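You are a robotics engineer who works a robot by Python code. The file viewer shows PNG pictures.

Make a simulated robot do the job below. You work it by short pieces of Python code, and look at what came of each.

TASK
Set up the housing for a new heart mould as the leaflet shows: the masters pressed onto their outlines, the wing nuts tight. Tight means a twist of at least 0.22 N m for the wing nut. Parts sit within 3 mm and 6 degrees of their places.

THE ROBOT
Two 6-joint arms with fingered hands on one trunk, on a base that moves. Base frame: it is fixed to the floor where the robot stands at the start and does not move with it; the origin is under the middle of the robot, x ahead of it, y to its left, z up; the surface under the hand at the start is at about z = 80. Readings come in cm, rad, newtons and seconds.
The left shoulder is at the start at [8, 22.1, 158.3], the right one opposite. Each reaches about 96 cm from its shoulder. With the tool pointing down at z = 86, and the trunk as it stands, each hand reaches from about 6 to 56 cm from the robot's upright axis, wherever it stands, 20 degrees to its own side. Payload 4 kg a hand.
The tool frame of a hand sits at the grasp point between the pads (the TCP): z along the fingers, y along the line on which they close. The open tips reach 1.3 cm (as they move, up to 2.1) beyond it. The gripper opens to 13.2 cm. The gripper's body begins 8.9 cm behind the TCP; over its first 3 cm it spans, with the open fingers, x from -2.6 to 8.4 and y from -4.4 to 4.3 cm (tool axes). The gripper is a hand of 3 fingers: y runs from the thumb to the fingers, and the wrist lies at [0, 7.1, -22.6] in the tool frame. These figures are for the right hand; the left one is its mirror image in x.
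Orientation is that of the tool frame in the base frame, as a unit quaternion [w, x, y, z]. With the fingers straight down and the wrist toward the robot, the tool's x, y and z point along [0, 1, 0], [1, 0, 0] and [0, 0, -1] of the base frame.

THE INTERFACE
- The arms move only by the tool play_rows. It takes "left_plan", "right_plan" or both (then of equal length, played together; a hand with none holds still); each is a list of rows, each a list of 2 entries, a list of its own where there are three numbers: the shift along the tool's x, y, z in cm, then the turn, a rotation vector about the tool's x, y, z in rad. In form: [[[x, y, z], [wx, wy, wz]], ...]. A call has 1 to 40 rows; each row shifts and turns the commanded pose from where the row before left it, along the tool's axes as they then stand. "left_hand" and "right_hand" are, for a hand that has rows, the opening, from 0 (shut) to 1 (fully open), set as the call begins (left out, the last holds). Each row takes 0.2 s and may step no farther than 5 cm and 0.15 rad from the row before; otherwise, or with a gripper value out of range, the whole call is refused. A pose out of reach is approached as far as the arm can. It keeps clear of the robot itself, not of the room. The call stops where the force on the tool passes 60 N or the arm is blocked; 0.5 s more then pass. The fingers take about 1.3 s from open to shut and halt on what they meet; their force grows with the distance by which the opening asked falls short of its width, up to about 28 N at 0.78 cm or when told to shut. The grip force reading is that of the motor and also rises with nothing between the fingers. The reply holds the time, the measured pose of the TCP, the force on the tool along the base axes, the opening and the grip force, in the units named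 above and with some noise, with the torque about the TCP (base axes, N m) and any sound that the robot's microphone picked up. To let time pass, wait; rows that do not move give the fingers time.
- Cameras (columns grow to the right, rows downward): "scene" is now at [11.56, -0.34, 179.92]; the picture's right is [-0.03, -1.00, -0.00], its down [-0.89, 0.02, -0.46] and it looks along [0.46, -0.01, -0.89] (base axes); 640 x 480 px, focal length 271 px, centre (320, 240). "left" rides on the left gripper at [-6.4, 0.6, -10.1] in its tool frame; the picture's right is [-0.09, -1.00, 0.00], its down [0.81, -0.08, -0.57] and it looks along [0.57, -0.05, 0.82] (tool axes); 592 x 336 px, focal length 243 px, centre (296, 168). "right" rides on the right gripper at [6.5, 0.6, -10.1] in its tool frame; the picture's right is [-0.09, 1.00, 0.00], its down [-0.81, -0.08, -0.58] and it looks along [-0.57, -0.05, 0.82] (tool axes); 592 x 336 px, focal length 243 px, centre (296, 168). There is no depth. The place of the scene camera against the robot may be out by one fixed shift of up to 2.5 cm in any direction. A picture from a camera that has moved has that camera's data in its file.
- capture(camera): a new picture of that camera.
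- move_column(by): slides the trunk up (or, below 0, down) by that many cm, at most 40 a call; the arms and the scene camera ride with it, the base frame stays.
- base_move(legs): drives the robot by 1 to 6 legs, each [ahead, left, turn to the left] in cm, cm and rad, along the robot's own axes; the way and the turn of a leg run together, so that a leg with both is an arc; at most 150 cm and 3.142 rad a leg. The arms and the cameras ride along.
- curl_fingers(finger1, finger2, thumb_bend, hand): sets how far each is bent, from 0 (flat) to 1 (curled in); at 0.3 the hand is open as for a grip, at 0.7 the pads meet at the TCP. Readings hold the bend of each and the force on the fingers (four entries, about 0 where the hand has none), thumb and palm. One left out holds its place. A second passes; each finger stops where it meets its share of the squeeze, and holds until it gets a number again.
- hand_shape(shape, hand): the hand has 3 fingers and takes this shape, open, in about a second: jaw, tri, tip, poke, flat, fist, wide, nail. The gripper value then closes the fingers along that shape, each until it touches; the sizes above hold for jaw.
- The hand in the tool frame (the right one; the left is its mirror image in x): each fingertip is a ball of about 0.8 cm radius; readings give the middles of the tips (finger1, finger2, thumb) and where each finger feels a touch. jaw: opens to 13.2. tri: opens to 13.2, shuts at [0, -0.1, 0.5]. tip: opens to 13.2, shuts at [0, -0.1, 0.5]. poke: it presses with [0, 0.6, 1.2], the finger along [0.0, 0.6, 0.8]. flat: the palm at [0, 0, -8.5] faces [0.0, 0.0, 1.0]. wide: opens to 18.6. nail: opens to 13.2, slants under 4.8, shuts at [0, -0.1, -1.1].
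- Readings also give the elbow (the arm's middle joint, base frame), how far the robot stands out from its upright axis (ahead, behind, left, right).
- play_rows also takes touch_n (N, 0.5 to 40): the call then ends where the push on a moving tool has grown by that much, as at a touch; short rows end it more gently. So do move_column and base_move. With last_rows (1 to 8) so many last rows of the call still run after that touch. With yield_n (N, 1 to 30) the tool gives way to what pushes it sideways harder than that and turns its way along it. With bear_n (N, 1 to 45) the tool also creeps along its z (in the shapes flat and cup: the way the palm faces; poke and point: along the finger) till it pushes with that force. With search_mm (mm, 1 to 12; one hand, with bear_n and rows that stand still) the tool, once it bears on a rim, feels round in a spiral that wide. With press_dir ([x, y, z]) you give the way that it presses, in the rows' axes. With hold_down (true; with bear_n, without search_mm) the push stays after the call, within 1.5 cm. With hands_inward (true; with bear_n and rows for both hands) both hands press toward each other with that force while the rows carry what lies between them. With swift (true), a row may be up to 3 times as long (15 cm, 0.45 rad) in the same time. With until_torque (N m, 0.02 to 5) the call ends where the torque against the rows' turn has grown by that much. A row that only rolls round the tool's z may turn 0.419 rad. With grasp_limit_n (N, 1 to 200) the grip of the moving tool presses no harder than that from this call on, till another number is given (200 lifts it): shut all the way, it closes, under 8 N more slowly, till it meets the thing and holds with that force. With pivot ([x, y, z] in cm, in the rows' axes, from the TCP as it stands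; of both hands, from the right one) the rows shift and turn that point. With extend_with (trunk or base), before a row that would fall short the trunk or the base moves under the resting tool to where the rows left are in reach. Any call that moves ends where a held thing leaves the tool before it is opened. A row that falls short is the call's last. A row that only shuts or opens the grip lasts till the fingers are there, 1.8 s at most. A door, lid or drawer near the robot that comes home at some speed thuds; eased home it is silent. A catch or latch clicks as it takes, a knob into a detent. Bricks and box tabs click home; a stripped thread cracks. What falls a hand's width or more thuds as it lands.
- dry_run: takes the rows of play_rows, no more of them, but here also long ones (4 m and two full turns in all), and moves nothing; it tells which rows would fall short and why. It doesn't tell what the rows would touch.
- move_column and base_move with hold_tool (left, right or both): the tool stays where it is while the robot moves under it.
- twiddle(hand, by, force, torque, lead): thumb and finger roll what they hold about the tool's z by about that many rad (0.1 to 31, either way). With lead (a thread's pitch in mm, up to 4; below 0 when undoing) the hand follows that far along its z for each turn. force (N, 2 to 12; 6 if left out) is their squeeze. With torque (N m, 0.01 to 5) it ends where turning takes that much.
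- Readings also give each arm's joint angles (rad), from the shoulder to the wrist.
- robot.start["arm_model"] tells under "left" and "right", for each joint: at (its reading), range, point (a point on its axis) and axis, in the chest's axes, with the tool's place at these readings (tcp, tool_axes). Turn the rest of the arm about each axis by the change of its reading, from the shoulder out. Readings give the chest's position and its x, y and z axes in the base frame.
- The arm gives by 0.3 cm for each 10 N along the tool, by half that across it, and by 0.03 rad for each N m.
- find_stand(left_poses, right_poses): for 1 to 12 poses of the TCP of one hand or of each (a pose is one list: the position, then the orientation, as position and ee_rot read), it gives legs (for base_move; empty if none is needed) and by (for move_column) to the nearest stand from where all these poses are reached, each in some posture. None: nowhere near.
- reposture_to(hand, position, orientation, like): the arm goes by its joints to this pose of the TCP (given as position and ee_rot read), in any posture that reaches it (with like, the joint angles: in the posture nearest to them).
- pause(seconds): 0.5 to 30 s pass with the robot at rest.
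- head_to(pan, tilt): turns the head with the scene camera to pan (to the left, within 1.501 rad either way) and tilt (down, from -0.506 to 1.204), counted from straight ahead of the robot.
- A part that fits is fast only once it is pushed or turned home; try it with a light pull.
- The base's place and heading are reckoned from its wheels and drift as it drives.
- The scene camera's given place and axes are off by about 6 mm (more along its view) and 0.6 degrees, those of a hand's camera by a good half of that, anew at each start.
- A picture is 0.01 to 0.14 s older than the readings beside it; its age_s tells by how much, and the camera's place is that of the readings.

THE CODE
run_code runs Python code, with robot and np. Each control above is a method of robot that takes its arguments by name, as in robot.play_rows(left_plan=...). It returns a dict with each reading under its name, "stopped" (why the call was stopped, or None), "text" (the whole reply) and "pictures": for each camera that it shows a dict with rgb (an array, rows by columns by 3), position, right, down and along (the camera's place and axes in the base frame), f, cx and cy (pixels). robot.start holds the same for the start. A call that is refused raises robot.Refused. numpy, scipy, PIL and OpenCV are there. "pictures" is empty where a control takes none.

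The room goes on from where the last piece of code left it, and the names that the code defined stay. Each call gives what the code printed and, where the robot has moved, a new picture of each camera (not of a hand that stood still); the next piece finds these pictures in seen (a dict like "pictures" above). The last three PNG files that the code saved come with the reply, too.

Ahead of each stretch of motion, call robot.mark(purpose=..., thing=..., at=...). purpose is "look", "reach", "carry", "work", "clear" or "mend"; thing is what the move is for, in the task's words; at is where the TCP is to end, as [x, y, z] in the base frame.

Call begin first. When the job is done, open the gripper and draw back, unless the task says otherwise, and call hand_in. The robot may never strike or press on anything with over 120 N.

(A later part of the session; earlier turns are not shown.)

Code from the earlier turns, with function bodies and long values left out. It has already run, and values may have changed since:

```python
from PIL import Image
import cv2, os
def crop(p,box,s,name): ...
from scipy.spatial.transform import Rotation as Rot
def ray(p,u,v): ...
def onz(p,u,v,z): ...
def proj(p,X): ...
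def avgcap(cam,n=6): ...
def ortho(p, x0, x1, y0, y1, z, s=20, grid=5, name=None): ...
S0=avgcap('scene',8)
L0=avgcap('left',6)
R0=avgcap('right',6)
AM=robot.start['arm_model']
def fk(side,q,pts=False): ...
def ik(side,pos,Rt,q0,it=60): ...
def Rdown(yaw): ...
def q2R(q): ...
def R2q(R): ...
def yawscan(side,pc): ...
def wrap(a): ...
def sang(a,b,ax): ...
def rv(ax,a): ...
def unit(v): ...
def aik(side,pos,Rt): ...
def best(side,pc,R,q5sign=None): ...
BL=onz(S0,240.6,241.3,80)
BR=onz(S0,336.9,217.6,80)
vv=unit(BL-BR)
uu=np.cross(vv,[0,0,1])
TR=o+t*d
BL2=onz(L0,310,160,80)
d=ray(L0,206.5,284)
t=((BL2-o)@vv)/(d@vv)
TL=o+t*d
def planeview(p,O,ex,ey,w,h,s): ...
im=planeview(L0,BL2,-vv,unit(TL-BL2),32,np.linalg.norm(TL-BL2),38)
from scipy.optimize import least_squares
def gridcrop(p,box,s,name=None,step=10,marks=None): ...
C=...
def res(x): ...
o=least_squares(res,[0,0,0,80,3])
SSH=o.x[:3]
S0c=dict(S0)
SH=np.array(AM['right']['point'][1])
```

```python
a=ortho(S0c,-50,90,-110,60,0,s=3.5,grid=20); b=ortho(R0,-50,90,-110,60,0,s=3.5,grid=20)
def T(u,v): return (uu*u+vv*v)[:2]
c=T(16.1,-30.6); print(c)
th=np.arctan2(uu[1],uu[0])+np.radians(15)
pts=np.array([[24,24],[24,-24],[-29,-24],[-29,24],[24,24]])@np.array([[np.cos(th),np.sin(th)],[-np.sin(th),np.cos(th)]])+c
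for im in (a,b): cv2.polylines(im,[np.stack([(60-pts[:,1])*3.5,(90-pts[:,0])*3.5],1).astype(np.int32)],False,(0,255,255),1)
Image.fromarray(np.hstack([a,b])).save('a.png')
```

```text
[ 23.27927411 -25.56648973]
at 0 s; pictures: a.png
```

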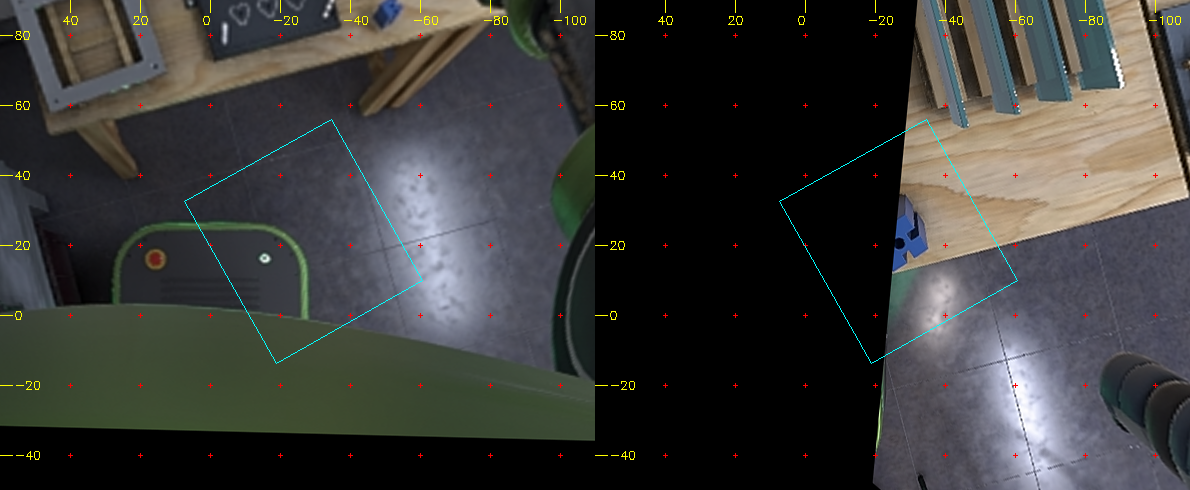

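```python
from scipy.spatial.transform import Slerp
PHI=np.arctan2(uu[1],uu[0])
def W(u,v,z): return uu*u+vv*v+np.array([0,0,z])
def UV(X): X=np.asarray(X); return np.array([X@uu,X@vv,X[...,2]]).T
def RT(deg): return Rdown(PHI+np.radians(deg))
def yawT(R): return np.degrees(wrap(np.arctan2(R[1,1],R[0,1])-PHI))
ST={'r':robot.start}
def upd(r): ST['r']=r; return r
def pose(side,r=None):
    r=r or ST['r']; return np.array(r[side+'_position'],float),q2R(r[side+'_ee_rot'])
def chest(r=None):
    r=r or ST['r']; A=np.array(r['chest axes'],float).T; U,_,V=np.linalg.svd(A); return np.array(r['chest position'],float),U@V
def torows(p,R,poses):
    rows=[]
    for p1,R1 in poses:
        rows.append([[float(x) for x in R.T@(p1-p)],[float(x) for x in Rot.from_matrix(R.T@R1).as_rotvec()]]); p,R=p1,R1
    return rows
def dense(wps,rad=3.0,n=40):
    # wps: list of (p,R); straight pieces with rounded corners
    def lerp(a,b,t): return (a[0]*(1-t)+b[0]*t, a[1]@Rot.from_rotvec(Rot.from_matrix(a[1].T@b[1]).as_rotvec()*t).as_matrix())
    out=[wps[0]]; cur=wps[0]
    for i in range(1,len(wps)):
        if i<len(wps)-1:
            rr=rad[i-1] if np.ndim(rad) else rad
            l0=np.linalg.norm(wps[i][0]-wps[i-1][0]); l1=np.linalg.norm(wps[i+1][0]-wps[i][0])
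            a=lerp(wps[i],wps[i-1],min(.5,rr/max(l0,1e-6))); b=lerp(wps[i],wps[i+1],min(.5,rr/max(l1,1e-6)))
            out+=[lerp(cur,a,t) for t in np.linspace(0,1,n)[1:]]
            out+=[lerp(lerp(a,wps[i],t),lerp(wps[i],b,t),t) for t in np.linspace(0,1,n)[1:]]; cur=b
        else: out+=[lerp(cur,wps[i],t) for t in np.linspace(0,1,n)[1:]]
    return out
def sample(D,v=3.5,w=0.135,N=None):
    c=[0]
    for a,b in zip(D[:-1],D[1:]):
        c.append(c[-1]+max(np.linalg.norm(b[0]-a[0])/v,np.linalg.norm(Rot.from_matrix(a[1].T@b[1]).as_rotvec())/w,1e-9))
    c=np.array(c); L=c[-1]
    def prof(n):
        s=np.ones(n)
        if n>=2: s[-1]=.5
        if n>=3: s[0]=.5
        if n>=6: s[-1]=.3; s[-2]=.7
        return s
    if N is None:
        N=1
        while prof(N).sum()<L: N+=1
    s=np.cumsum(prof(N)); s=s/s[-1]*L
    Pp=np.array([d[0] for d in D]); sl=Slerp(c,Rot.from_matrix(np.array([d[1] for d in D])))
    return [(np.array([np.interp(t,c,Pp[:,k]) for k in range(3)]),sl(min(t,L)).as_matrix()) for t in s]
def jointpath(side,p1,R1,n=60):
    c,A=chest(); q0=np.array(ST['r'][side+'_joint angles'],float)
    s=[t for t in aik(side,A.T@(p1-c),A.T@R1) if t[1]>0]; q1=min(s,key=lambda t:np.abs(t[0]-q0).sum())[0]
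    pa,Ra=pose(side); D=[]
    f0=fk(side,q0); e=pa-(A@f0[0]+c)
    for t in np.linspace(0,1,n):
        p,R=fk(side,q0*(1-t)+q1*t); U,_,V=np.linalg.svd(A@R); D.append((A@p+c+e*(1-t),U@V))
    return D,q1
def margins(side,poses,dz=0):
    c,A=chest(); c=c+[0,0,dz]; q=np.array(ST['r'][side+'_joint angles'],float); out=[]
    for p,R in poses:
        s=aik(side,A.T@(p-c),A.T@R); s=[t for t in s if t[0][3]>0.2 and t[0][5]*q[5]>0] or s
        if not s: out.append(-9); continue
        q1,mg=min(s,key=lambda t:np.abs(t[0]-q).sum())
        out.append(round(float(mg),2) if np.abs(q1-q).max()<2.5 or len(out)==0 else -5); q=q1
    return out
THB=PHI+np.radians(15); CB=W(16.1,-30.6,0)
def before(X,R):
    M=Rot.from_rotvec([0,0,-0.002-THB]).as_matrix(); return M@(X-CB)+[0.22,0.37,0],M@R
tr=before(W(52,-31,98),RT(135)); tl=before(W(40,8,103),RT(-125))
Dr,qr=jointpath('right',*tr); Dl,ql=jointpath('left',*tl); print(qr.round(2),ql.round(2))
N=max(len(sample(Dr)),len(sample(Dl))); pr=sample(Dr,N=N); pl=sample(Dl,N=N); print(N)
for a,b in zip(pr[::2],pl[::2]): print(a[0].round(1),a[1][:,2].round(2),b[0].round(1),b[1][:,2].round(2))
rr=torows(*pose('right'),pr); rl=torows(*pose('left'),pl)
print(robot.dry_run(left_plan=rl,right_plan=rr)['text'])
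```

```text
[-0.68 -0.22  0.    1.89 -0.7  -1.75 -1.52] [ 0.23 -0.48  0.    2.23 -0.33 -1.13 -2.63]
23
[ 60.2 -34.   98.1] [ 0.01  0.   -1.  ] [ 68.7   7.  112.2] [ 0.03 -0.04 -1.  ]
[ 59.9 -29.7  96.6] [ 0.05  0.03 -1.  ] [ 70.5   8.  107.4] [ 0.14 -0.18 -0.97]
[ 58.8 -25.5  95.4] [ 0.07  0.05 -1.  ] [ 70.7   9.5 103.5] [ 0.21 -0.31 -0.93]
[ 57.2 -21.7  94.5] [ 0.08  0.08 -0.99] [ 69.4  11.2 100.4] [ 0.25 -0.42 -0.88]
[ 55.  -18.3  93.9] [ 0.08  0.1  -0.99] [66.6 13.3 98.1] [ 0.24 -0.49 -0.84]
[ 52.3 -15.3  93.6] [ 0.07  0.11 -0.99] [62.6 15.6 96.4] [ 0.21 -0.53 -0.82]
[ 49.4 -12.9  93.6] [ 0.05  0.12 -0.99] [57.7 18.2 95.4] [ 0.16 -0.53 -0.83]
[ 46.1 -11.   94. ] [ 0.04  0.11 -0.99] [52.2 20.9 95.3] [ 0.11 -0.48 -0.87]
[42.8 -9.8 94.7] [ 0.02  0.09 -1.  ] [46.5 23.9 96.1] [ 0.06 -0.39 -0.92]
[39.5 -9.2 95.7] [ 0.    0.06 -1.  ] [40.9 27.  98. ] [ 0.02 -0.25 -0.97]
[36.3 -9.2 97.1] [-0.    0.02 -1.  ] [ 35.7  30.  101.1] [ 0.   -0.09 -1.  ]
[34.8 -9.4 98. ] [-0. -0. -1.] [ 33.4  31.4 103. ] [ 0.  0. -1.]
every row is in reach
left fingertips at the last pose, as now bent (base frame): [[26.4, 27.7, 102.6], [28.0, 25.9, 102.6], [38.6, 36.4, 102.8]]
right fingertips at the last pose, as now bent (base frame): [[29.8, -3.5, 97.6], [31.9, -2.3, 97.6], [38.2, -15.8, 97.8]]
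at 0 s; pictures: scene
```

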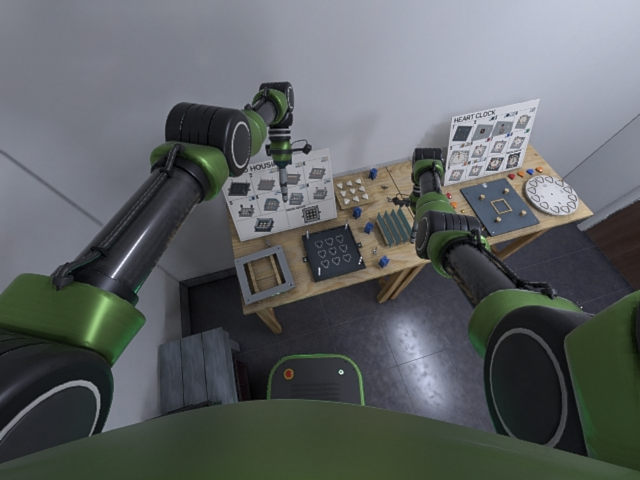

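```python
def blend(D,k):
    n=len(D); return [(D[i][0]*(1-k)+k*(D[0][0]+(D[-1][0]-D[0][0])*i/(n-1)),D[i][1]) for i in range(n)]
pl=sample(blend(Dl,0.6),N=N); pr=sample(blend(Dr,0.3),N=N)
print(margins('left',pl)); print(margins('right',pr))
rr=torows(*pose('right'),pr); rl=torows(*pose('left'),pl)
t=robot.dry_run(left_plan=rl,right_plan=rr)['text']; print(t)
if 'every row is in reach' in t:
    robot.mark(purpose='reach',thing='masters (arms into working posture, drive to the table)',at=[float(x) for x in W(52,-31,98)])
    r=upd(robot.play_rows(left_plan=rl,right_plan=rr)); print(r['text'])
```

```text
[-0.14, -0.19, -0.19, -0.17, -0.14, -0.1, -0.05, 0.0, 0.06, 0.12, 0.18, 0.24, 0.3, 0.36, 0.43, 0.49, 0.55, 0.55, 0.49, 0.44, 0.39, 0.35, 0.34]
[0.01, -0.0, -0.0, -0.0, 0.0, 0.01, 0.02, 0.04, 0.05, 0.07, 0.08, 0.1, 0.12, 0.13, 0.15, 0.17, 0.19, 0.2, 0.22, 0.23, 0.25, 0.25, 0.26]
left hand would fall short: row 1, 2, 3, 4, 5, 6, 7, 8, 9, 10, 11, 12, 13, 14, 15, 16, 17, 18, 19, 20, 21, 22, 23 (row 1: joint 3 at its end (1 is at the shoulder); short by 0.6 cm and 0.052 rad; another posture of the arm reaches the last pose; with extend_with the robot looks for a place from which the rows are in reach)
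right hand would fall short: row 2, 5 (row 2: joint 5 at its end (1 is at the shoulder); short by 2.0 cm and 0.105 rad; another posture of the arm reaches the last pose; with extend_with the robot looks for a place from which the rows are in reach)
left fingertips at the last pose, as now bent (base frame): [[26.4, 27.8, 102.7], [28.0, 25.9, 102.7], [38.6, 36.4, 102.8]]
right fingertips at the last pose, as now bent (base frame): [[29.8, -3.5, 97.6], [31.9, -2.3, 97.6], [38.2, -15.8, 97.7]]
at 0 s; pictures: scene
```

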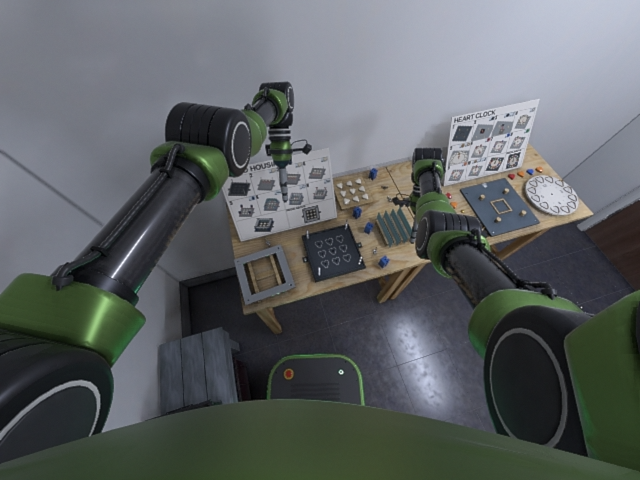

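```python
def bump(D,off,t0=0.08):
    n=len(D); return [(D[i][0]+np.array(off)*np.sin(np.pi*np.clip((i/(n-1)-t0)/(1-t0),0,1))**1.3,D[i][1]) for i in range(n)]
pl=sample(bump(Dl,[-5,0,2.5]),N=N); pr=sample(bump(Dr,[0,0,1.5],0.25),N=N)
def leafclear(X):
    u,v,z=UV(X); return ((68.6-u)*np.cos(np.radians(30))+(z-80)*np.sin(np.radians(30))) if z<108 else np.hypot(84-u,z-106)
print([round(min(leafclear(p+R@np.array(t)) for t in [[1.2,7.4,.5],[-1.2,7.4,.5],[0,-7.5,.4],[-8.4,0,-10]]),1) for p,R in pl])
rr=torows(*pose('right'),pr); rl=torows(*pose('left'),pl)
t=robot.dry_run(left_plan=rl,right_plan=rr)['text']; print(t)
if 'every row is in reach' in t:
    robot.mark(purpose='reach',thing='masters (arms into working posture, drive to the table)',at=[float(x) for x in W(52,-31,98)])
    r=upd(robot.play_rows(left_plan=rl,right_plan=rr)); print(r['text'])
```

```text
[np.float64(10.1), np.float64(8.2), np.float64(7.3), np.float64(6.6), np.float64(7.0), np.float64(7.8), np.float64(9.2), np.float64(10.8), np.float64(12.8), np.float64(14.8), np.float64(15.4), np.float64(16.1), np.float64(16.9), np.float64(17.8), np.float64(18.8), np.float64(19.9), np.float64(21.1), np.float64(22.5), np.float64(24.1), np.float64(25.8), np.float64(27.7), np.float64(29.3), np.float64(30.0)]
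every row is in reach
left fingertips at the last pose, as now bent (base frame): [[26.4, 27.8, 102.7], [28.0, 25.9, 102.7], [38.6, 36.4, 102.8]]
right fingertips at the last pose, as now bent (base frame): [[29.8, -3.5, 97.6], [31.9, -2.3, 97.6], [38.2, -15.8, 97.8]]
t: 1.6
left_position: [70.19, 8.34, 107.54]
left_ee_rot: [0.115, 0.779, 0.617, -0.003]
left_contact_force: [0.3, -0.6, 0.5]
left_wrist_torque: [0.01, 0.0, -0.03]
left_width: 13.22
left_finger_force: 0.0
left_shape: jaw
left_bend: [0.3, 0.3, 0.3]
left_finger forces: [0.1, 0.0, 0.0, 0.0, 0.0, 0.1]
left_fingertips: [[-1.18, 7.35, 0.46], [1.2, 7.31, 0.56], [0.04, -7.4, 0.4]]
left_joint angles: [-0.168, 1.176, 0.0, 0.01, 0.091, -1.714, -0.127]
left_elbow: [43.46, 16.12, 147.45]
left hand out of reach, approached as far as the arm can: row 4 (row 4: joint 3 at its end (1 is at the shoulder); short by 1.7 cm and 0.122 rad)
right_position: [59.12, -27.71, 95.96]
right_ee_rot: [0.015, 0.577, 0.816, 0.032]
right_contact_force: [0.6, 0.5, 0.1]
right_wrist_torque: [0.01, 0.0, -0.02]
right_width: 13.18
right_finger_force: 0.0
right_shape: jaw
right_bend: [0.3, 0.3, 0.3]
right_finger forces: [0.1, 0.0, 0.0, 0.0, 0.0, 0.1]
right_fingertips: [[1.22, 7.37, 0.5], [-1.19, 7.41, 0.51], [0.05, -7.52, 0.45]]
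right_joint angles: [0.068, 0.553, 0.0, 0.859, -0.248, -1.988, -0.443]
right_elbow: [31.08, -23.32, 128.44]
left joints allow a turn about the tool's z of: [0.0, -0.349]
right joints allow a turn about the tool's z of: [3.491, -2.443]
trunk travel left (down, up): [-83.5, 0.5]
robot x, y, heading: [0.22, 0.37, -0.002]
stands out: [79.7, 29.0, 30.2, 31.9]
chest position: [0.61, -0.01, 158.28]
chest axes: [[1.0, -0.0001, -0.0038], [0.0001, 1.0, 0.0007], [0.0038, -0.0007, 1.0]]
head pan, tilt: [-0.026, 1.086]
at 2 s; pictures: scene, right, left
```

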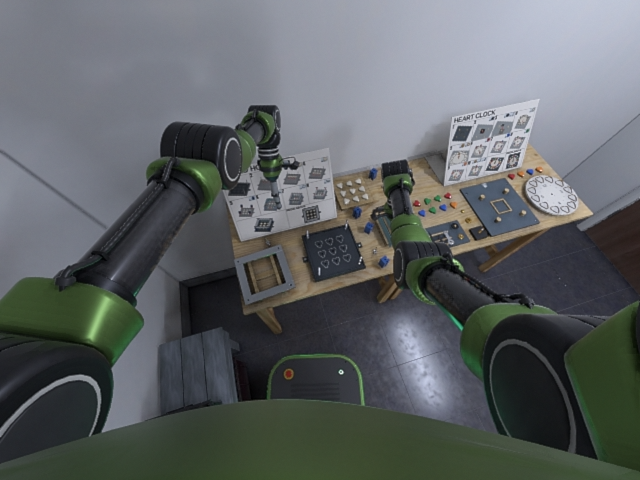

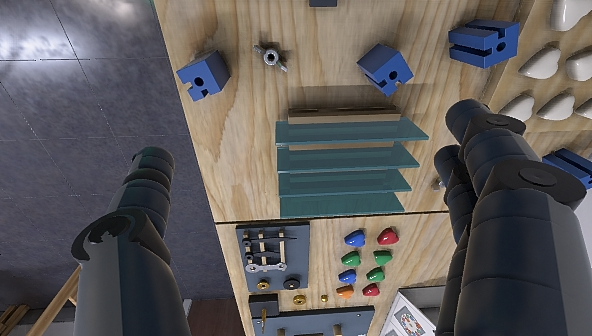

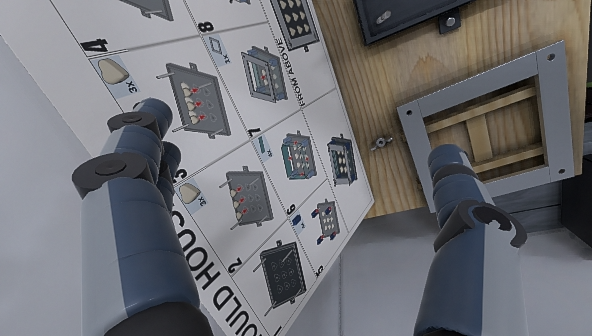

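```python
VIEWS=[]
def cap(cam='right',n=5,tag=''):
    p=avgcap(cam,n); p.pop('all'); p['tag']=tag; p['cam']=cam; p['tool']=pose(cam) if cam!='scene' else None; VIEWS.append(p); return p
R1=cap('right',tag='R1'); L1=cap('left',tag='L1')
Dl,ql=jointpath('left',*tl)
print([round(float(min(leafclear(p+R@np.array(t)) for t in [[1.2,7.4,.5],[-1.2,7.4,.5],[0,-7.5,.4],[-8.4,0,-10],[0,7,-22]])),1) for p,R in Dl[::3]])
print([round(float(p[2]),1) for p,R in Dl[::3]])
gridcrop(R1,(160,0,592,130),3,'a.png',step=20)
im=planeview(L1,BL2,-vv,unit(TL-BL2),42,np.linalg.norm(TL-BL2),30); Image.fromarray(im).save('b.png')
```

```text
[7.2, 5.4, 4.6, 4.3, 4.5, 5.1, 6.1, 7.5, 7.8, 8.2, 9.0, 10.0, 11.3, 13.0, 14.9, 17.0, 19.4, 22.0, 24.9, 27.9]
[107.5, 105.4, 103.5, 101.7, 100.1, 98.7, 97.4, 96.4, 95.5, 94.8, 94.2, 93.9, 93.8, 94.0, 94.4, 95.1, 96.1, 97.5, 99.2, 101.4]
at 2 s; pictures: a.png, b.png
```

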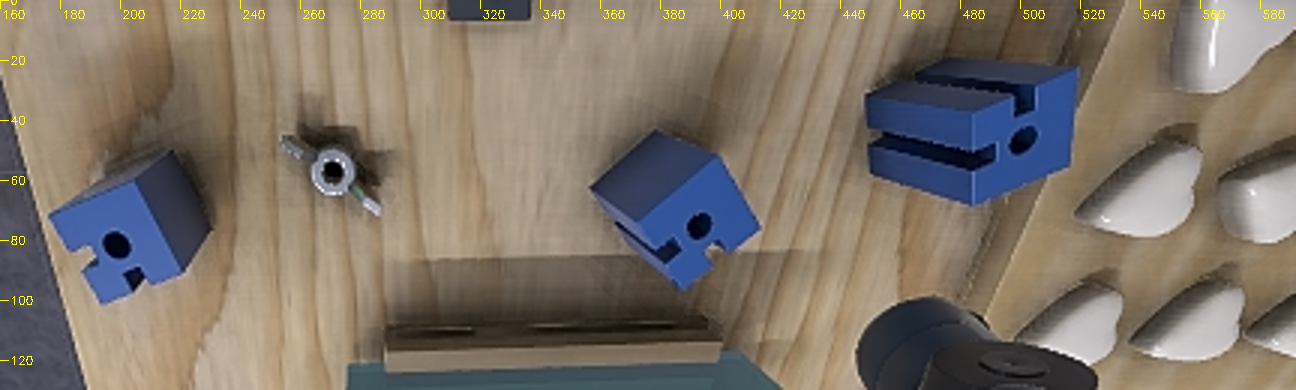

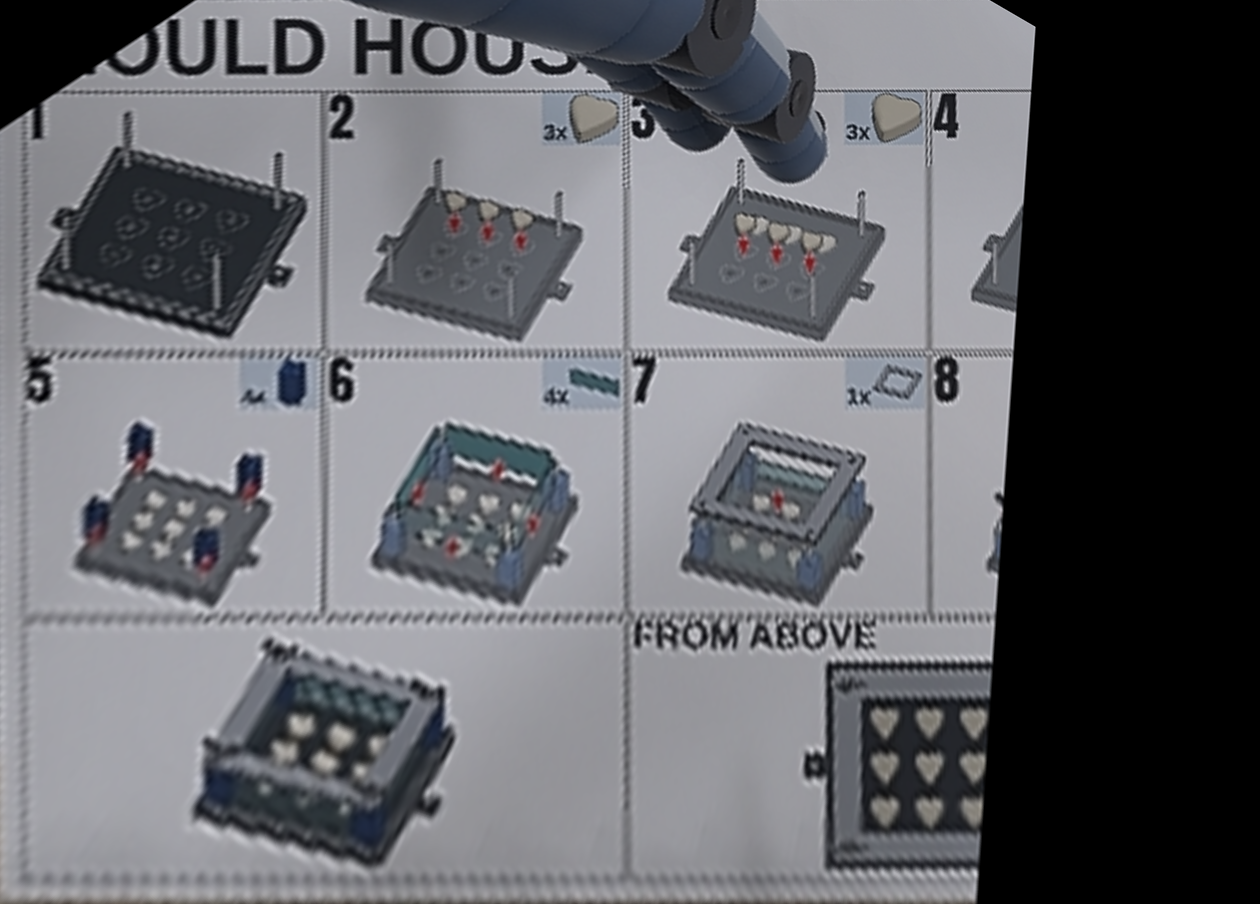

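```python
robot.mark(purpose='reach',thing='frame (left hand waits beside it)',at=[float(x) for x in tl[0]])
r=upd(robot.reposture_to(hand='left',position=[float(x) for x in tl[0]],orientation=R2q(tl[1]),like=[float(x) for x in ql])); print(r['stopped'],r['left_position'],r['left_joint angles'])
Dr,qr=jointpath('right',*tr); pr=sample(bump(Dr,[0,0,1.5],0.25))
rr=torows(*pose('right'),pr)
t=robot.dry_run(right_plan=rr)['text']; print(t)
if 'every row is in reach' in t:
    robot.mark(purpose='reach',thing='masters',at=[float(x) for x in tr[0]])
    r=upd(robot.play_rows(right_plan=rr)); print(r['text'])
print(tr[0],R2q(tr[1]))
```

```text
None [33.32, 31.41, 102.97] [0.241, -0.485, 0.0, 2.232, -0.314, -1.119, -2.639]
every row is in reach
right fingertips at the last pose, as now bent (base frame): [[30.1, -3.3, 97.7], [32.2, -2.1, 97.8], [38.6, -15.6, 97.8]]
t: 10.7
left_position: [33.29, 31.45, 102.97]
left_ee_rot: [0.001, 0.906, -0.424, 0.003]
left_contact_force: [0.6, 0.0, -1.0]
left_wrist_torque: [-0.01, 0.03, -0.01]
left_width: 13.22
left_finger_force: 0.1
left_shape: jaw
left_bend: [0.3, 0.3, 0.3]
left_finger forces: [0.0, 0.0, 0.0, 0.1, 0.1, 0.0]
left_fingertips: [[-1.18, 7.35, 0.46], [1.2, 7.31, 0.56], [0.04, -7.4, 0.4]]
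left_joint angles: [0.241, -0.482, 0.0, 2.231, -0.314, -1.121, -2.639]
left_elbow: [-5.44, 18.82, 123.48]
right_position: [34.76, -8.92, 98.24]
right_ee_rot: [0.0, -0.256, 0.967, 0.0]
right_contact_force: [0.0, -0.5, -0.2]
right_wrist_torque: [0.0, -0.02, 0.0]
right_width: 13.18
right_finger_force: 0.1
right_shape: jaw
right_bend: [0.3, 0.3, 0.3]
right_finger forces: [0.0, 0.1, 0.0, 0.0, 0.0, 0.0]
right_fingertips: [[1.22, 7.37, 0.5], [-1.19, 7.41, 0.51], [0.05, -7.52, 0.45]]
right_joint angles: [-0.691, -0.213, 0.0, 1.895, -0.702, -1.765, -1.51]
right_elbow: [4.88, -24.66, 120.98]
right joints allow a turn about the tool's z of: [0.349, -1.396]
trunk travel left (down, up): [-83.5, 0.5]
robot x, y, heading: [0.22, 0.37, -0.002]
stands out: [40.6, 29.0, 38.5, 32.1]
chest position: [0.11, 0.01, 158.23]
chest axes: [[1.0, 0.0, -0.0007], [0.0, 1.0, -0.0002], [0.0007, 0.0002, 1.0]]
head pan, tilt: [-0.026, 1.086]
[34.77378446 -9.37710107 98.        ] [0.0, -0.2578529900277075, 0.9661841623281614, 0.0]
at 11 s; pictures: scene, right, left
```

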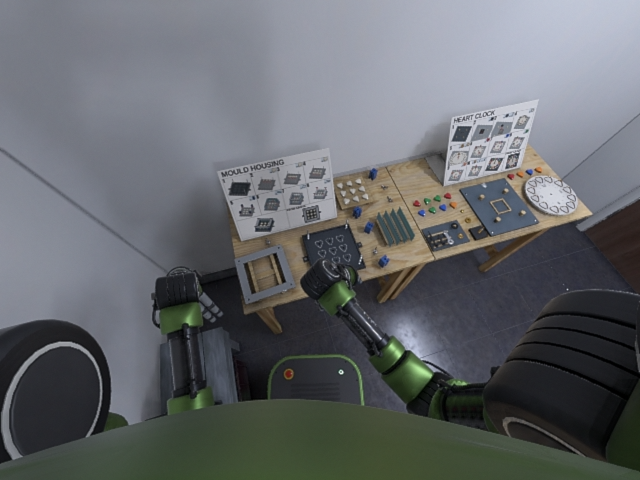

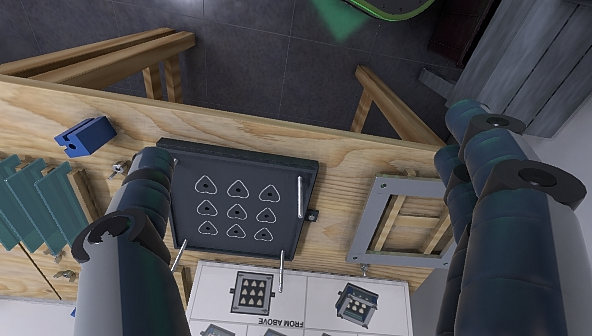

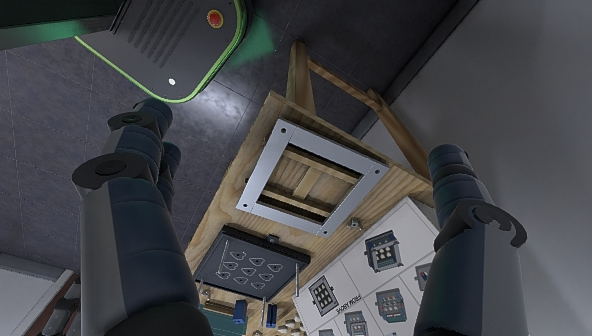

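```python
R2=cap('right',tag='R2'); L2=cap('left',tag='L2'); S1=cap('scene',8,tag='S1')
print('leg foot',UV(onz(R2,192,33,0)).round(1),UV(onz(R2,194,44,0)).round(1),'left leg',UV(onz(R2,360,66,0)).round(1))
gridcrop(R2,(140,120,460,310),4,'a.png',step=20)
gridcrop(L2,(170,100,420,336),4,'b.png',step=20)
```

```text
leg foot [ 43.5 -56.8   0. ] [ 47.4 -56.3   0. ] left leg [43.9 11.9  0. ]
at 11 s; pictures: a.png, b.png
```

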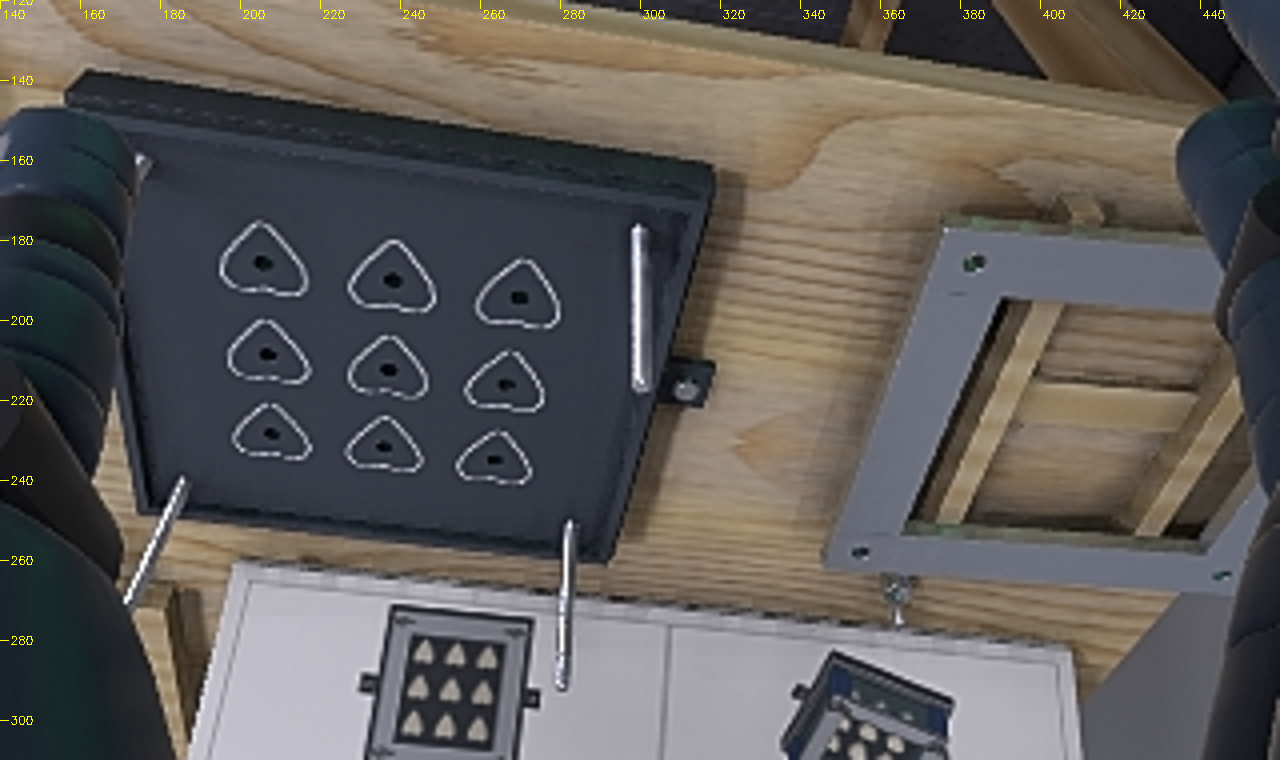

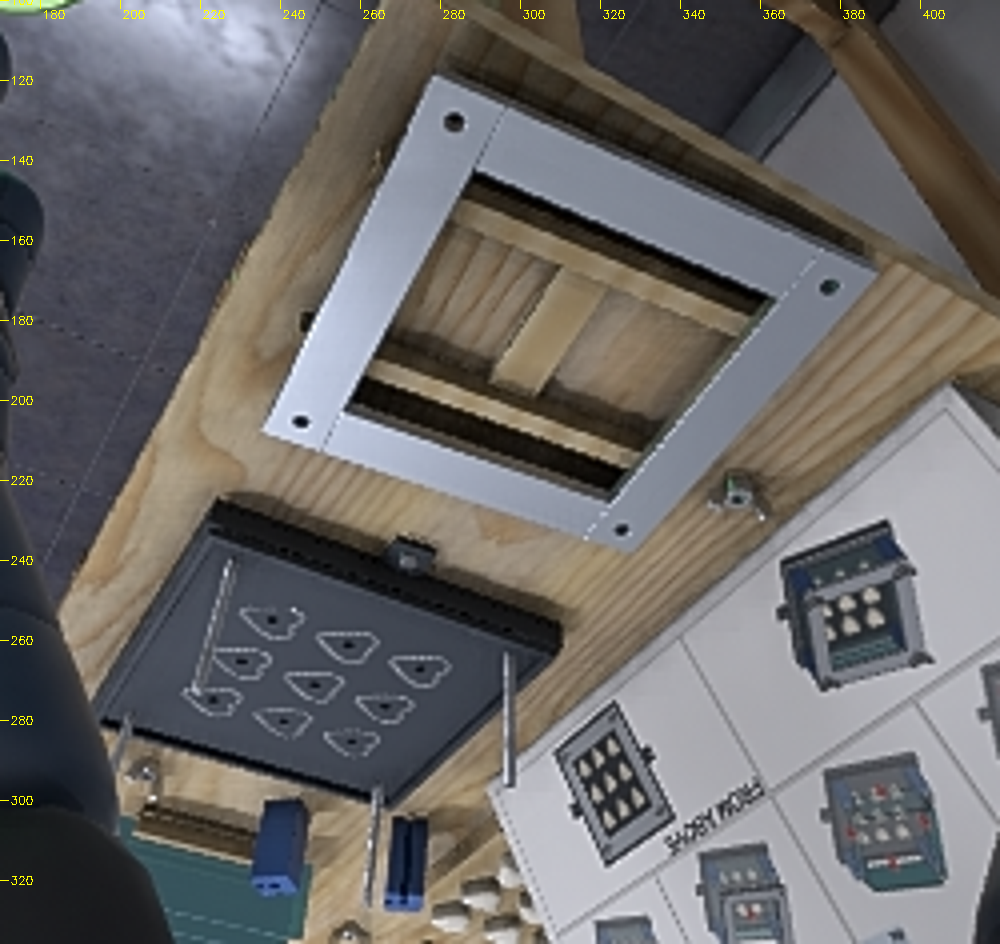

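```python
x,y,h=ST['r']['robot x, y, heading']; th=THB-h
D=np.array([[np.cos(h),np.sin(h)],[-np.sin(h),np.cos(h)]])@(CB[:2]-[x,y])
leg=np.linalg.solve(np.array([[np.sin(th),-(1-np.cos(th))],[1-np.cos(th),np.sin(th)]])/th,D); print(leg,th)
robot.mark(purpose='reach',thing='masters (drive up to the table)',at=[float(x) for x in W(52,-31,98)])
r=upd(robot.base_move(legs=[[float(leg[0]),float(leg[1]),float(th)]])); print(r['text'])
```

```text
[ 15.88546446 -31.29516082] 0.5180632381204139
t: 13.5
left_position: [35.21, 18.02, 103.07]
left_ee_rot: [0.001, 0.986, -0.165, -0.002]
left_contact_force: [0.4, -0.8, -0.1]
left_wrist_torque: [-0.03, 0.0, -0.02]
left_width: 13.22
left_finger_force: 0.1
left_shape: jaw
left_bend: [0.3, 0.3, 0.3]
left_finger forces: [0.1, 0.1, 0.0, 0.0, 0.0, 0.0]
left_fingertips: [[-1.18, 7.35, 0.46], [1.2, 7.31, 0.56], [0.04, -7.4, 0.4]]
left_joint angles: [0.237, -0.478, 0.0, 2.229, -0.321, -1.127, -2.639]
left_elbow: [8.57, -12.75, 123.23]
right_position: [57.46, -15.72, 98.1]
right_ee_rot: [-0.001, -0.506, 0.863, 0.0]
right_contact_force: [-0.7, 0.3, -0.6]
right_wrist_torque: [-0.01, 0.02, 0.0]
right_width: 13.18
right_finger_force: 0.2
right_shape: jaw
right_bend: [0.3, 0.3, 0.3]
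right_finger forces: [0.0, 0.0, 0.0, 0.1, 0.1, 0.0]
right_fingertips: [[1.22, 7.37, 0.5], [-1.19, 7.41, 0.51], [0.05, -7.52, 0.45]]
right_joint angles: [-0.689, -0.215, 0.0, 1.895, -0.702, -1.765, -1.51]
right_elbow: [39.51, -45.13, 121.06]
trunk travel left (down, up): [-83.6, 0.4]
robot x, y, heading: [23.24, -26.03, 0.538]
stands out: [40.6, 29.0, 38.4, 32.3]
chest position: [23.08, -26.02, 158.31]
chest axes: [[0.8561, 0.5168, -0.0013], [-0.5168, 0.8561, 0.0008], [0.0015, 0.0, 1.0]]
head pan, tilt: [-0.026, 1.086]
at 14 s; pictures: scene, right, left
```

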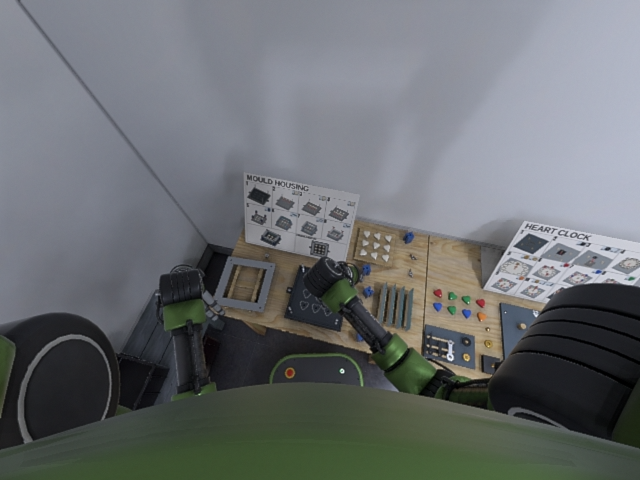

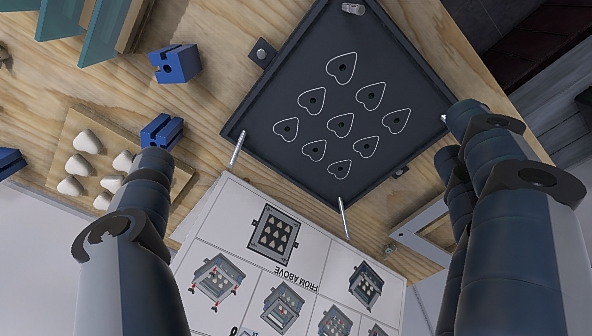

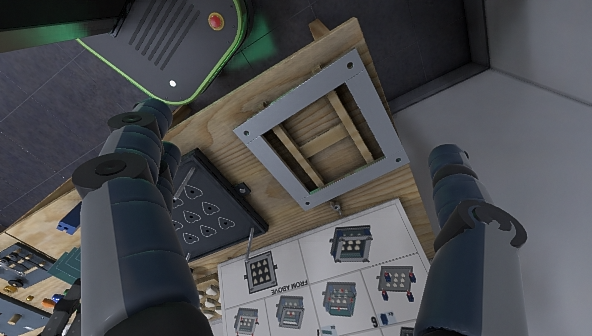

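```python
ps=[robot.capture(camera='right') for i in range(4)]
print(ps[0].keys())
for q in ps: q=q['pictures']['right']; print(q['position'],q['right'],q['along'])
R3=cap('right',tag='R3'); L3=cap('left',tag='L3'); S2=cap('scene',8,tag='S2')
for p in (R0,R1,R2,R3):
    tp,tR=p['tool'] if 'tool' in p else pose('right',robot.start)
    print((tR.T@(p['position']-tp)).round(3),(tR.T@p['right']).round(4),(tR.T@p['along']).round(4))
def tview(p,u0,u1,v0,v1,z,s=20,grid=2,name=None,marks=None):
    H=int((u1-u0)*s); Wd=int((v1-v0)*s)
    us=u1-(np.arange(H)+.5)/s; vs=v1-(np.arange(Wd)+.5)/s
    X=us[:,None,None]*uu+vs[None,:,None]*vv+np.array([0,0,z])
    uv=proj(p,X).astype(np.float32)
    im=cv2.remap(p['rgb'],uv[...,0]-.5,uv[...,1]-.5,cv2.INTER_CUBIC)
    if grid:
        for a in np.arange(np.ceil(u0/grid)*grid,u1,grid):
            r_=int((u1-a)*s); cv2.line(im,(0,r_),(8,r_),(255,255,0),1); cv2.putText(im,'%g'%a,(10,r_+4),0,.4,(255,255,0),1)
        for b in np.arange(np.ceil(v0/grid)*grid,v1,grid):
            c=int((v1-b)*s); cv2.line(im,(c,0),(c,8),(255,255,0),1); cv2.putText(im,'%g'%b,(c-10,20),0,.4,(255,255,0),1)
    for m in (marks or []):
        m=np.asarray(m,float)
        if m.ndim==1: cv2.drawMarker(im,(int(round((v1-m[1])*s-.5)),int(round((u1-m[0])*s-.5))),(255,0,0),cv2.MARKER_CROSS,9,1)
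        else: cv2.polylines(im,[np.round(np.stack([(v1-m[:,1])*s-.5,(u1-m[:,0])*s-.5],1)*16).astype(np.int32)],False,(255,0,0),1,cv2.LINE_AA,4)
    if name: Image.fromarray(im).save(name)
    return im
gridcrop(R3,(210,0,470,250),4,'a.png',step=20)
gridcrop(R3,(0,30,220,230),4,'b.png',step=20)
im=Image.fromarray(R3['rgb']).crop((170,170,420,336)).rotate(180); im.resize((im.width*4,im.height*4),Image.LANCZOS).save('c.png')
```

```text
dict_keys(['stopped', 'text', 'taken', 'pictures'])
[ 53.91 -21.13 108.27] [-8.239e-01  5.668e-01 -5.000e-04] [ 0.3263  0.4737 -0.8179]
[ 53.91 -21.13 108.27] [-8.239e-01  5.668e-01 -5.000e-04] [ 0.3263  0.4737 -0.8179]
[ 53.91 -21.13 108.27] [-8.239e-01  5.668e-01 -5.000e-04] [ 0.3263  0.4737 -0.8179]
[ 53.91 -21.13 108.27] [-8.239e-01  5.668e-01 -5.000e-04] [ 0.3263  0.4737 -0.8179]
[  6.414   0.626 -10.132] [-9.250e-02  9.957e-01  2.000e-04] [-0.5726 -0.0533  0.8181]
[  6.704   0.831 -10.164] [-9.450e-02  9.955e-01  2.000e-04] [-0.5723 -0.0546  0.8182]
[  6.266   0.415 -10.14 ] [-9.090e-02  9.959e-01  3.000e-04] [-0.5722 -0.0524  0.8184]
[  6.472   0.466 -10.158] [-0.0923  0.9958  0.0013] [-0.5741 -0.0542  0.8169]
at 14 s; pictures: a.png, b.png, c.png
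```

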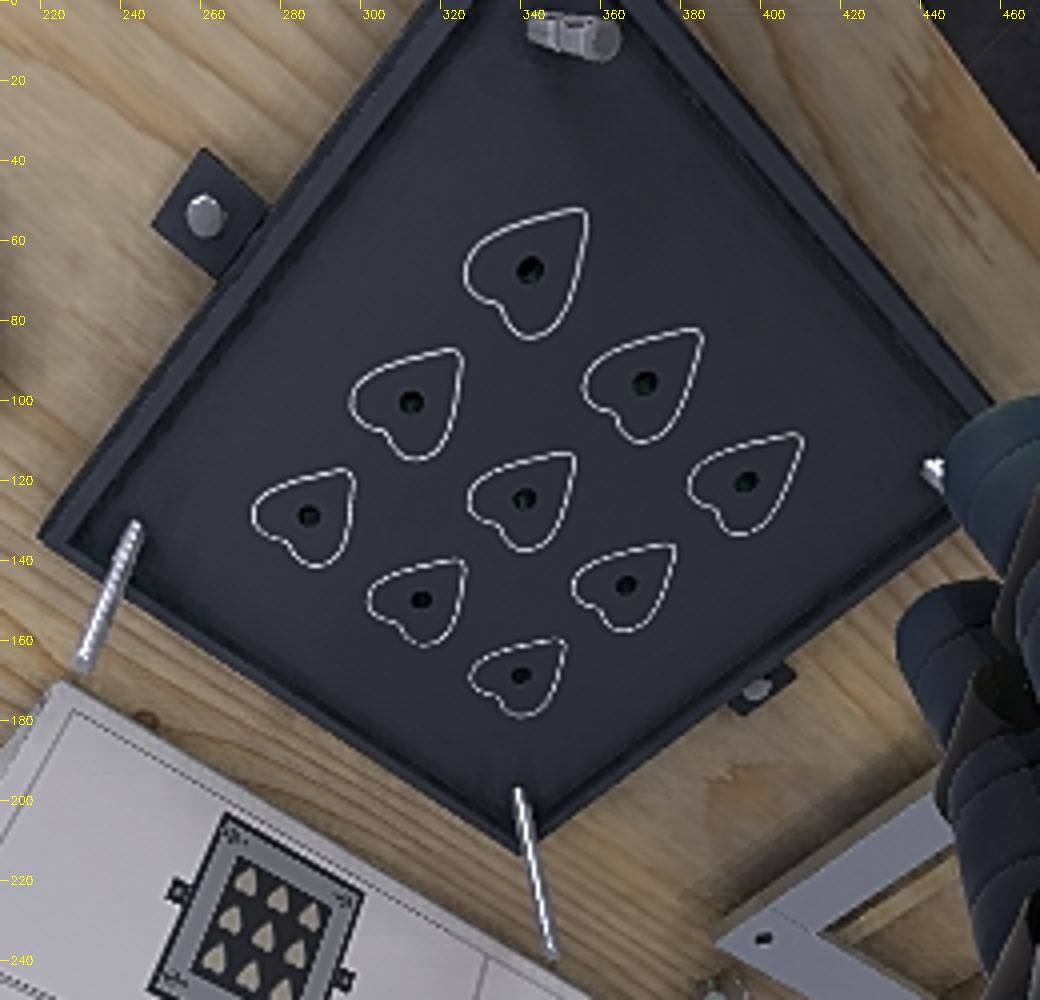

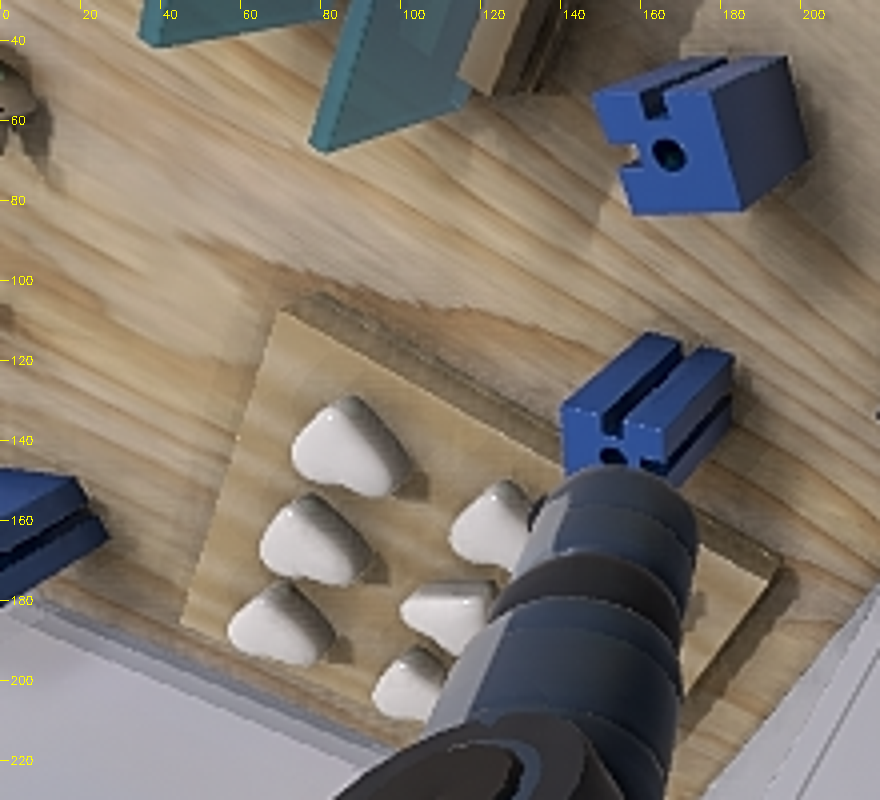

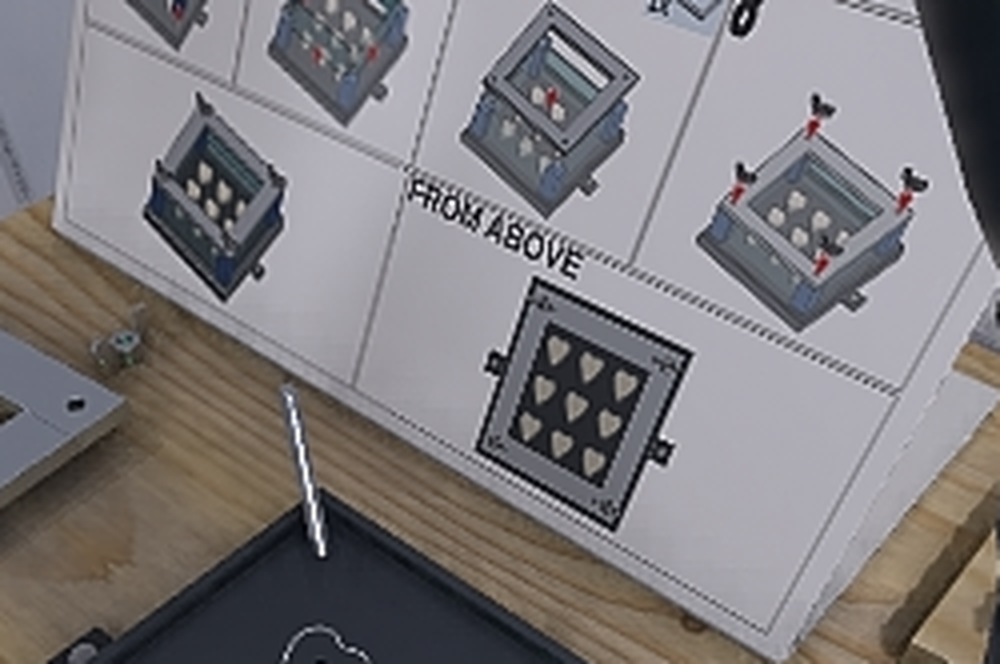

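```python
def gray(p): return cv2.cvtColor(p['rgb'],cv2.COLOR_RGB2GRAY).astype(np.float32)
def darkblob(p,uv,rad=5):
    g=gray(p); uv=np.array(uv,float)
    for it in range(4):
        x0,y0=int(uv[0]-rad-1),int(uv[1]-rad-1); sub=g[y0:y0+2*rad+4,x0:x0+2*rad+4]
        yy,xx=np.mgrid[0:sub.shape[0],0:sub.shape[1]]; xx=xx+x0+.5; yy=yy+y0+.5
        d=np.hypot(xx-uv[0],yy-uv[1]); m=d<=rad
        bg=np.median(sub[(d>rad-1)&(d<=rad+.5)]); lo=sub[m].min()
        w=np.clip((bg-sub-0.15*(bg-lo))/(0.45*(bg-lo)),0,1)*m
        uv=np.array([(w*xx).sum(),(w*yy).sum()])/w.sum()
    return uv
# holes: index (i=row from front 0..2, j=col from right 0..2)
h3={(0,0):(530,268),(0,1):(645,383),(0,2):(747,482),(1,0):(411,402),(1,1):(525,498),(1,2):(626,585),(2,0):(309,516),(2,1):(421,599),(2,2):(520,675)}
h3={k:darkblob(R3,(210+a/4,b/4),5) for k,(a,b) in h3.items()}
h2={(0,0):(263,262),(0,1):(392,280),(0,2):(520,297),(1,0):(268,354),(1,1):(388,370),(1,2):(506,384),(2,0):(271,433),(2,1):(384,447),(2,2):(494,460)}
h2={k:darkblob(R2,(140+a/4,120+b/4),4) for k,(a,b) in h2.items()}
def platept(x,a,b,dz=0):
    c,s=np.cos(x[3]),np.sin(x[3]); return W(x[0]+c*a-s*b,x[1]+s*a+c*b,x[2]+dz)
for nm,p,h in (('R3',R3,h3),('R2',R2,h2)):
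  for z in (81,81.5,82):
    f=lambda y: np.concatenate([proj(p,platept([y[0],y[1],z,y[2]],(i-1)*y[3],(j-1)*y[4]))-h[(i,j)] for i,j in h])
    o=least_squares(f,[54,-23,0,4.4,4.4]); print(nm,z,o.x.round(3),np.abs(o.fun).max().round(2))
def tri(obs):
    A=np.zeros((3,3)); b=np.zeros(3)
    for p,px in obs:
        d=ray(p,*px); M=np.eye(3)-np.outer(d,d); A+=M; b+=M@p['position']
    X=np.linalg.solve(A,b); return X,[ (proj(p,X)-px).round(1) for p,px in obs]
for nm,a,b in [('h00',(263,262),(251.5,311)),('h02',(520,297),(272,619)),('h22',(494,460),(420,669)),('studBL top',(562,686),(510,783)),('studFL top',(642,387),(197,690)),('frame hole',(975,263),(301,421)),('frame hole2',(861,552),(621,529))]:
    if nm=='h00': b=(215,700)
    X,e=tri([(R2,(140+a[0]/4,120+a[1]/4)),(L2,(170+b[0]/4,100+b[1]/4))]); print(nm,UV(X).round(2),e)
tview(R3,42,67,-37,-11,81.5,s=40,name='a.png');
```

```text
R3 81 [ 5.2871e+01 -2.1507e+01  1.4000e-02  4.6820e+00  4.6920e+00] 0.23
R3 81.5 [ 5.2761e+01 -2.1737e+01  1.4000e-02  4.5960e+00  4.6060e+00] 0.23
R3 82 [ 5.2651e+01 -2.1966e+01  1.4000e-02  4.5100e+00  4.5200e+00] 0.23
R2 81 [ 5.4234e+01 -2.2996e+01 -2.0000e-03  4.6600e+00  4.6750e+00] 0.16
R2 81.5 [ 5.3705e+01 -2.2916e+01 -2.0000e-03  4.5750e+00  4.5900e+00] 0.16
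R2 82 [ 5.3175e+01 -2.2836e+01 -2.0000e-03  4.4900e+00  4.5050e+00] 0.16
h00 [ 49.62 -27.73  80.78] [array([ 0.1, -0.3]), array([0.1, 0.1])]
h02 [ 49.38 -18.29  81.06] [array([ 0.2, -0.6]), array([0.2, 0.3])]
h22 [ 58.48 -18.35  81.14] [array([ 0.4, -1. ]), array([0.3, 0.7])]
studBL top [ 62.15 -14.53  88.39] [array([ 0.6, -1.8]), array([0.4, 1.4])]
studFL top [ 45.71 -14.47  88.37] [array([ 0.4, -0.9]), array([0.3, 0.6])]
frame hole [44.41 -2.84 82.01] [array([-0.1,  0.2]), array([-0.1, -0.2])]
frame hole2 [60.73 -1.68 82.08] [array([ 0.3, -0.8]), array([0.4, 0.7])]
at 14 s; pictures: a.png
```

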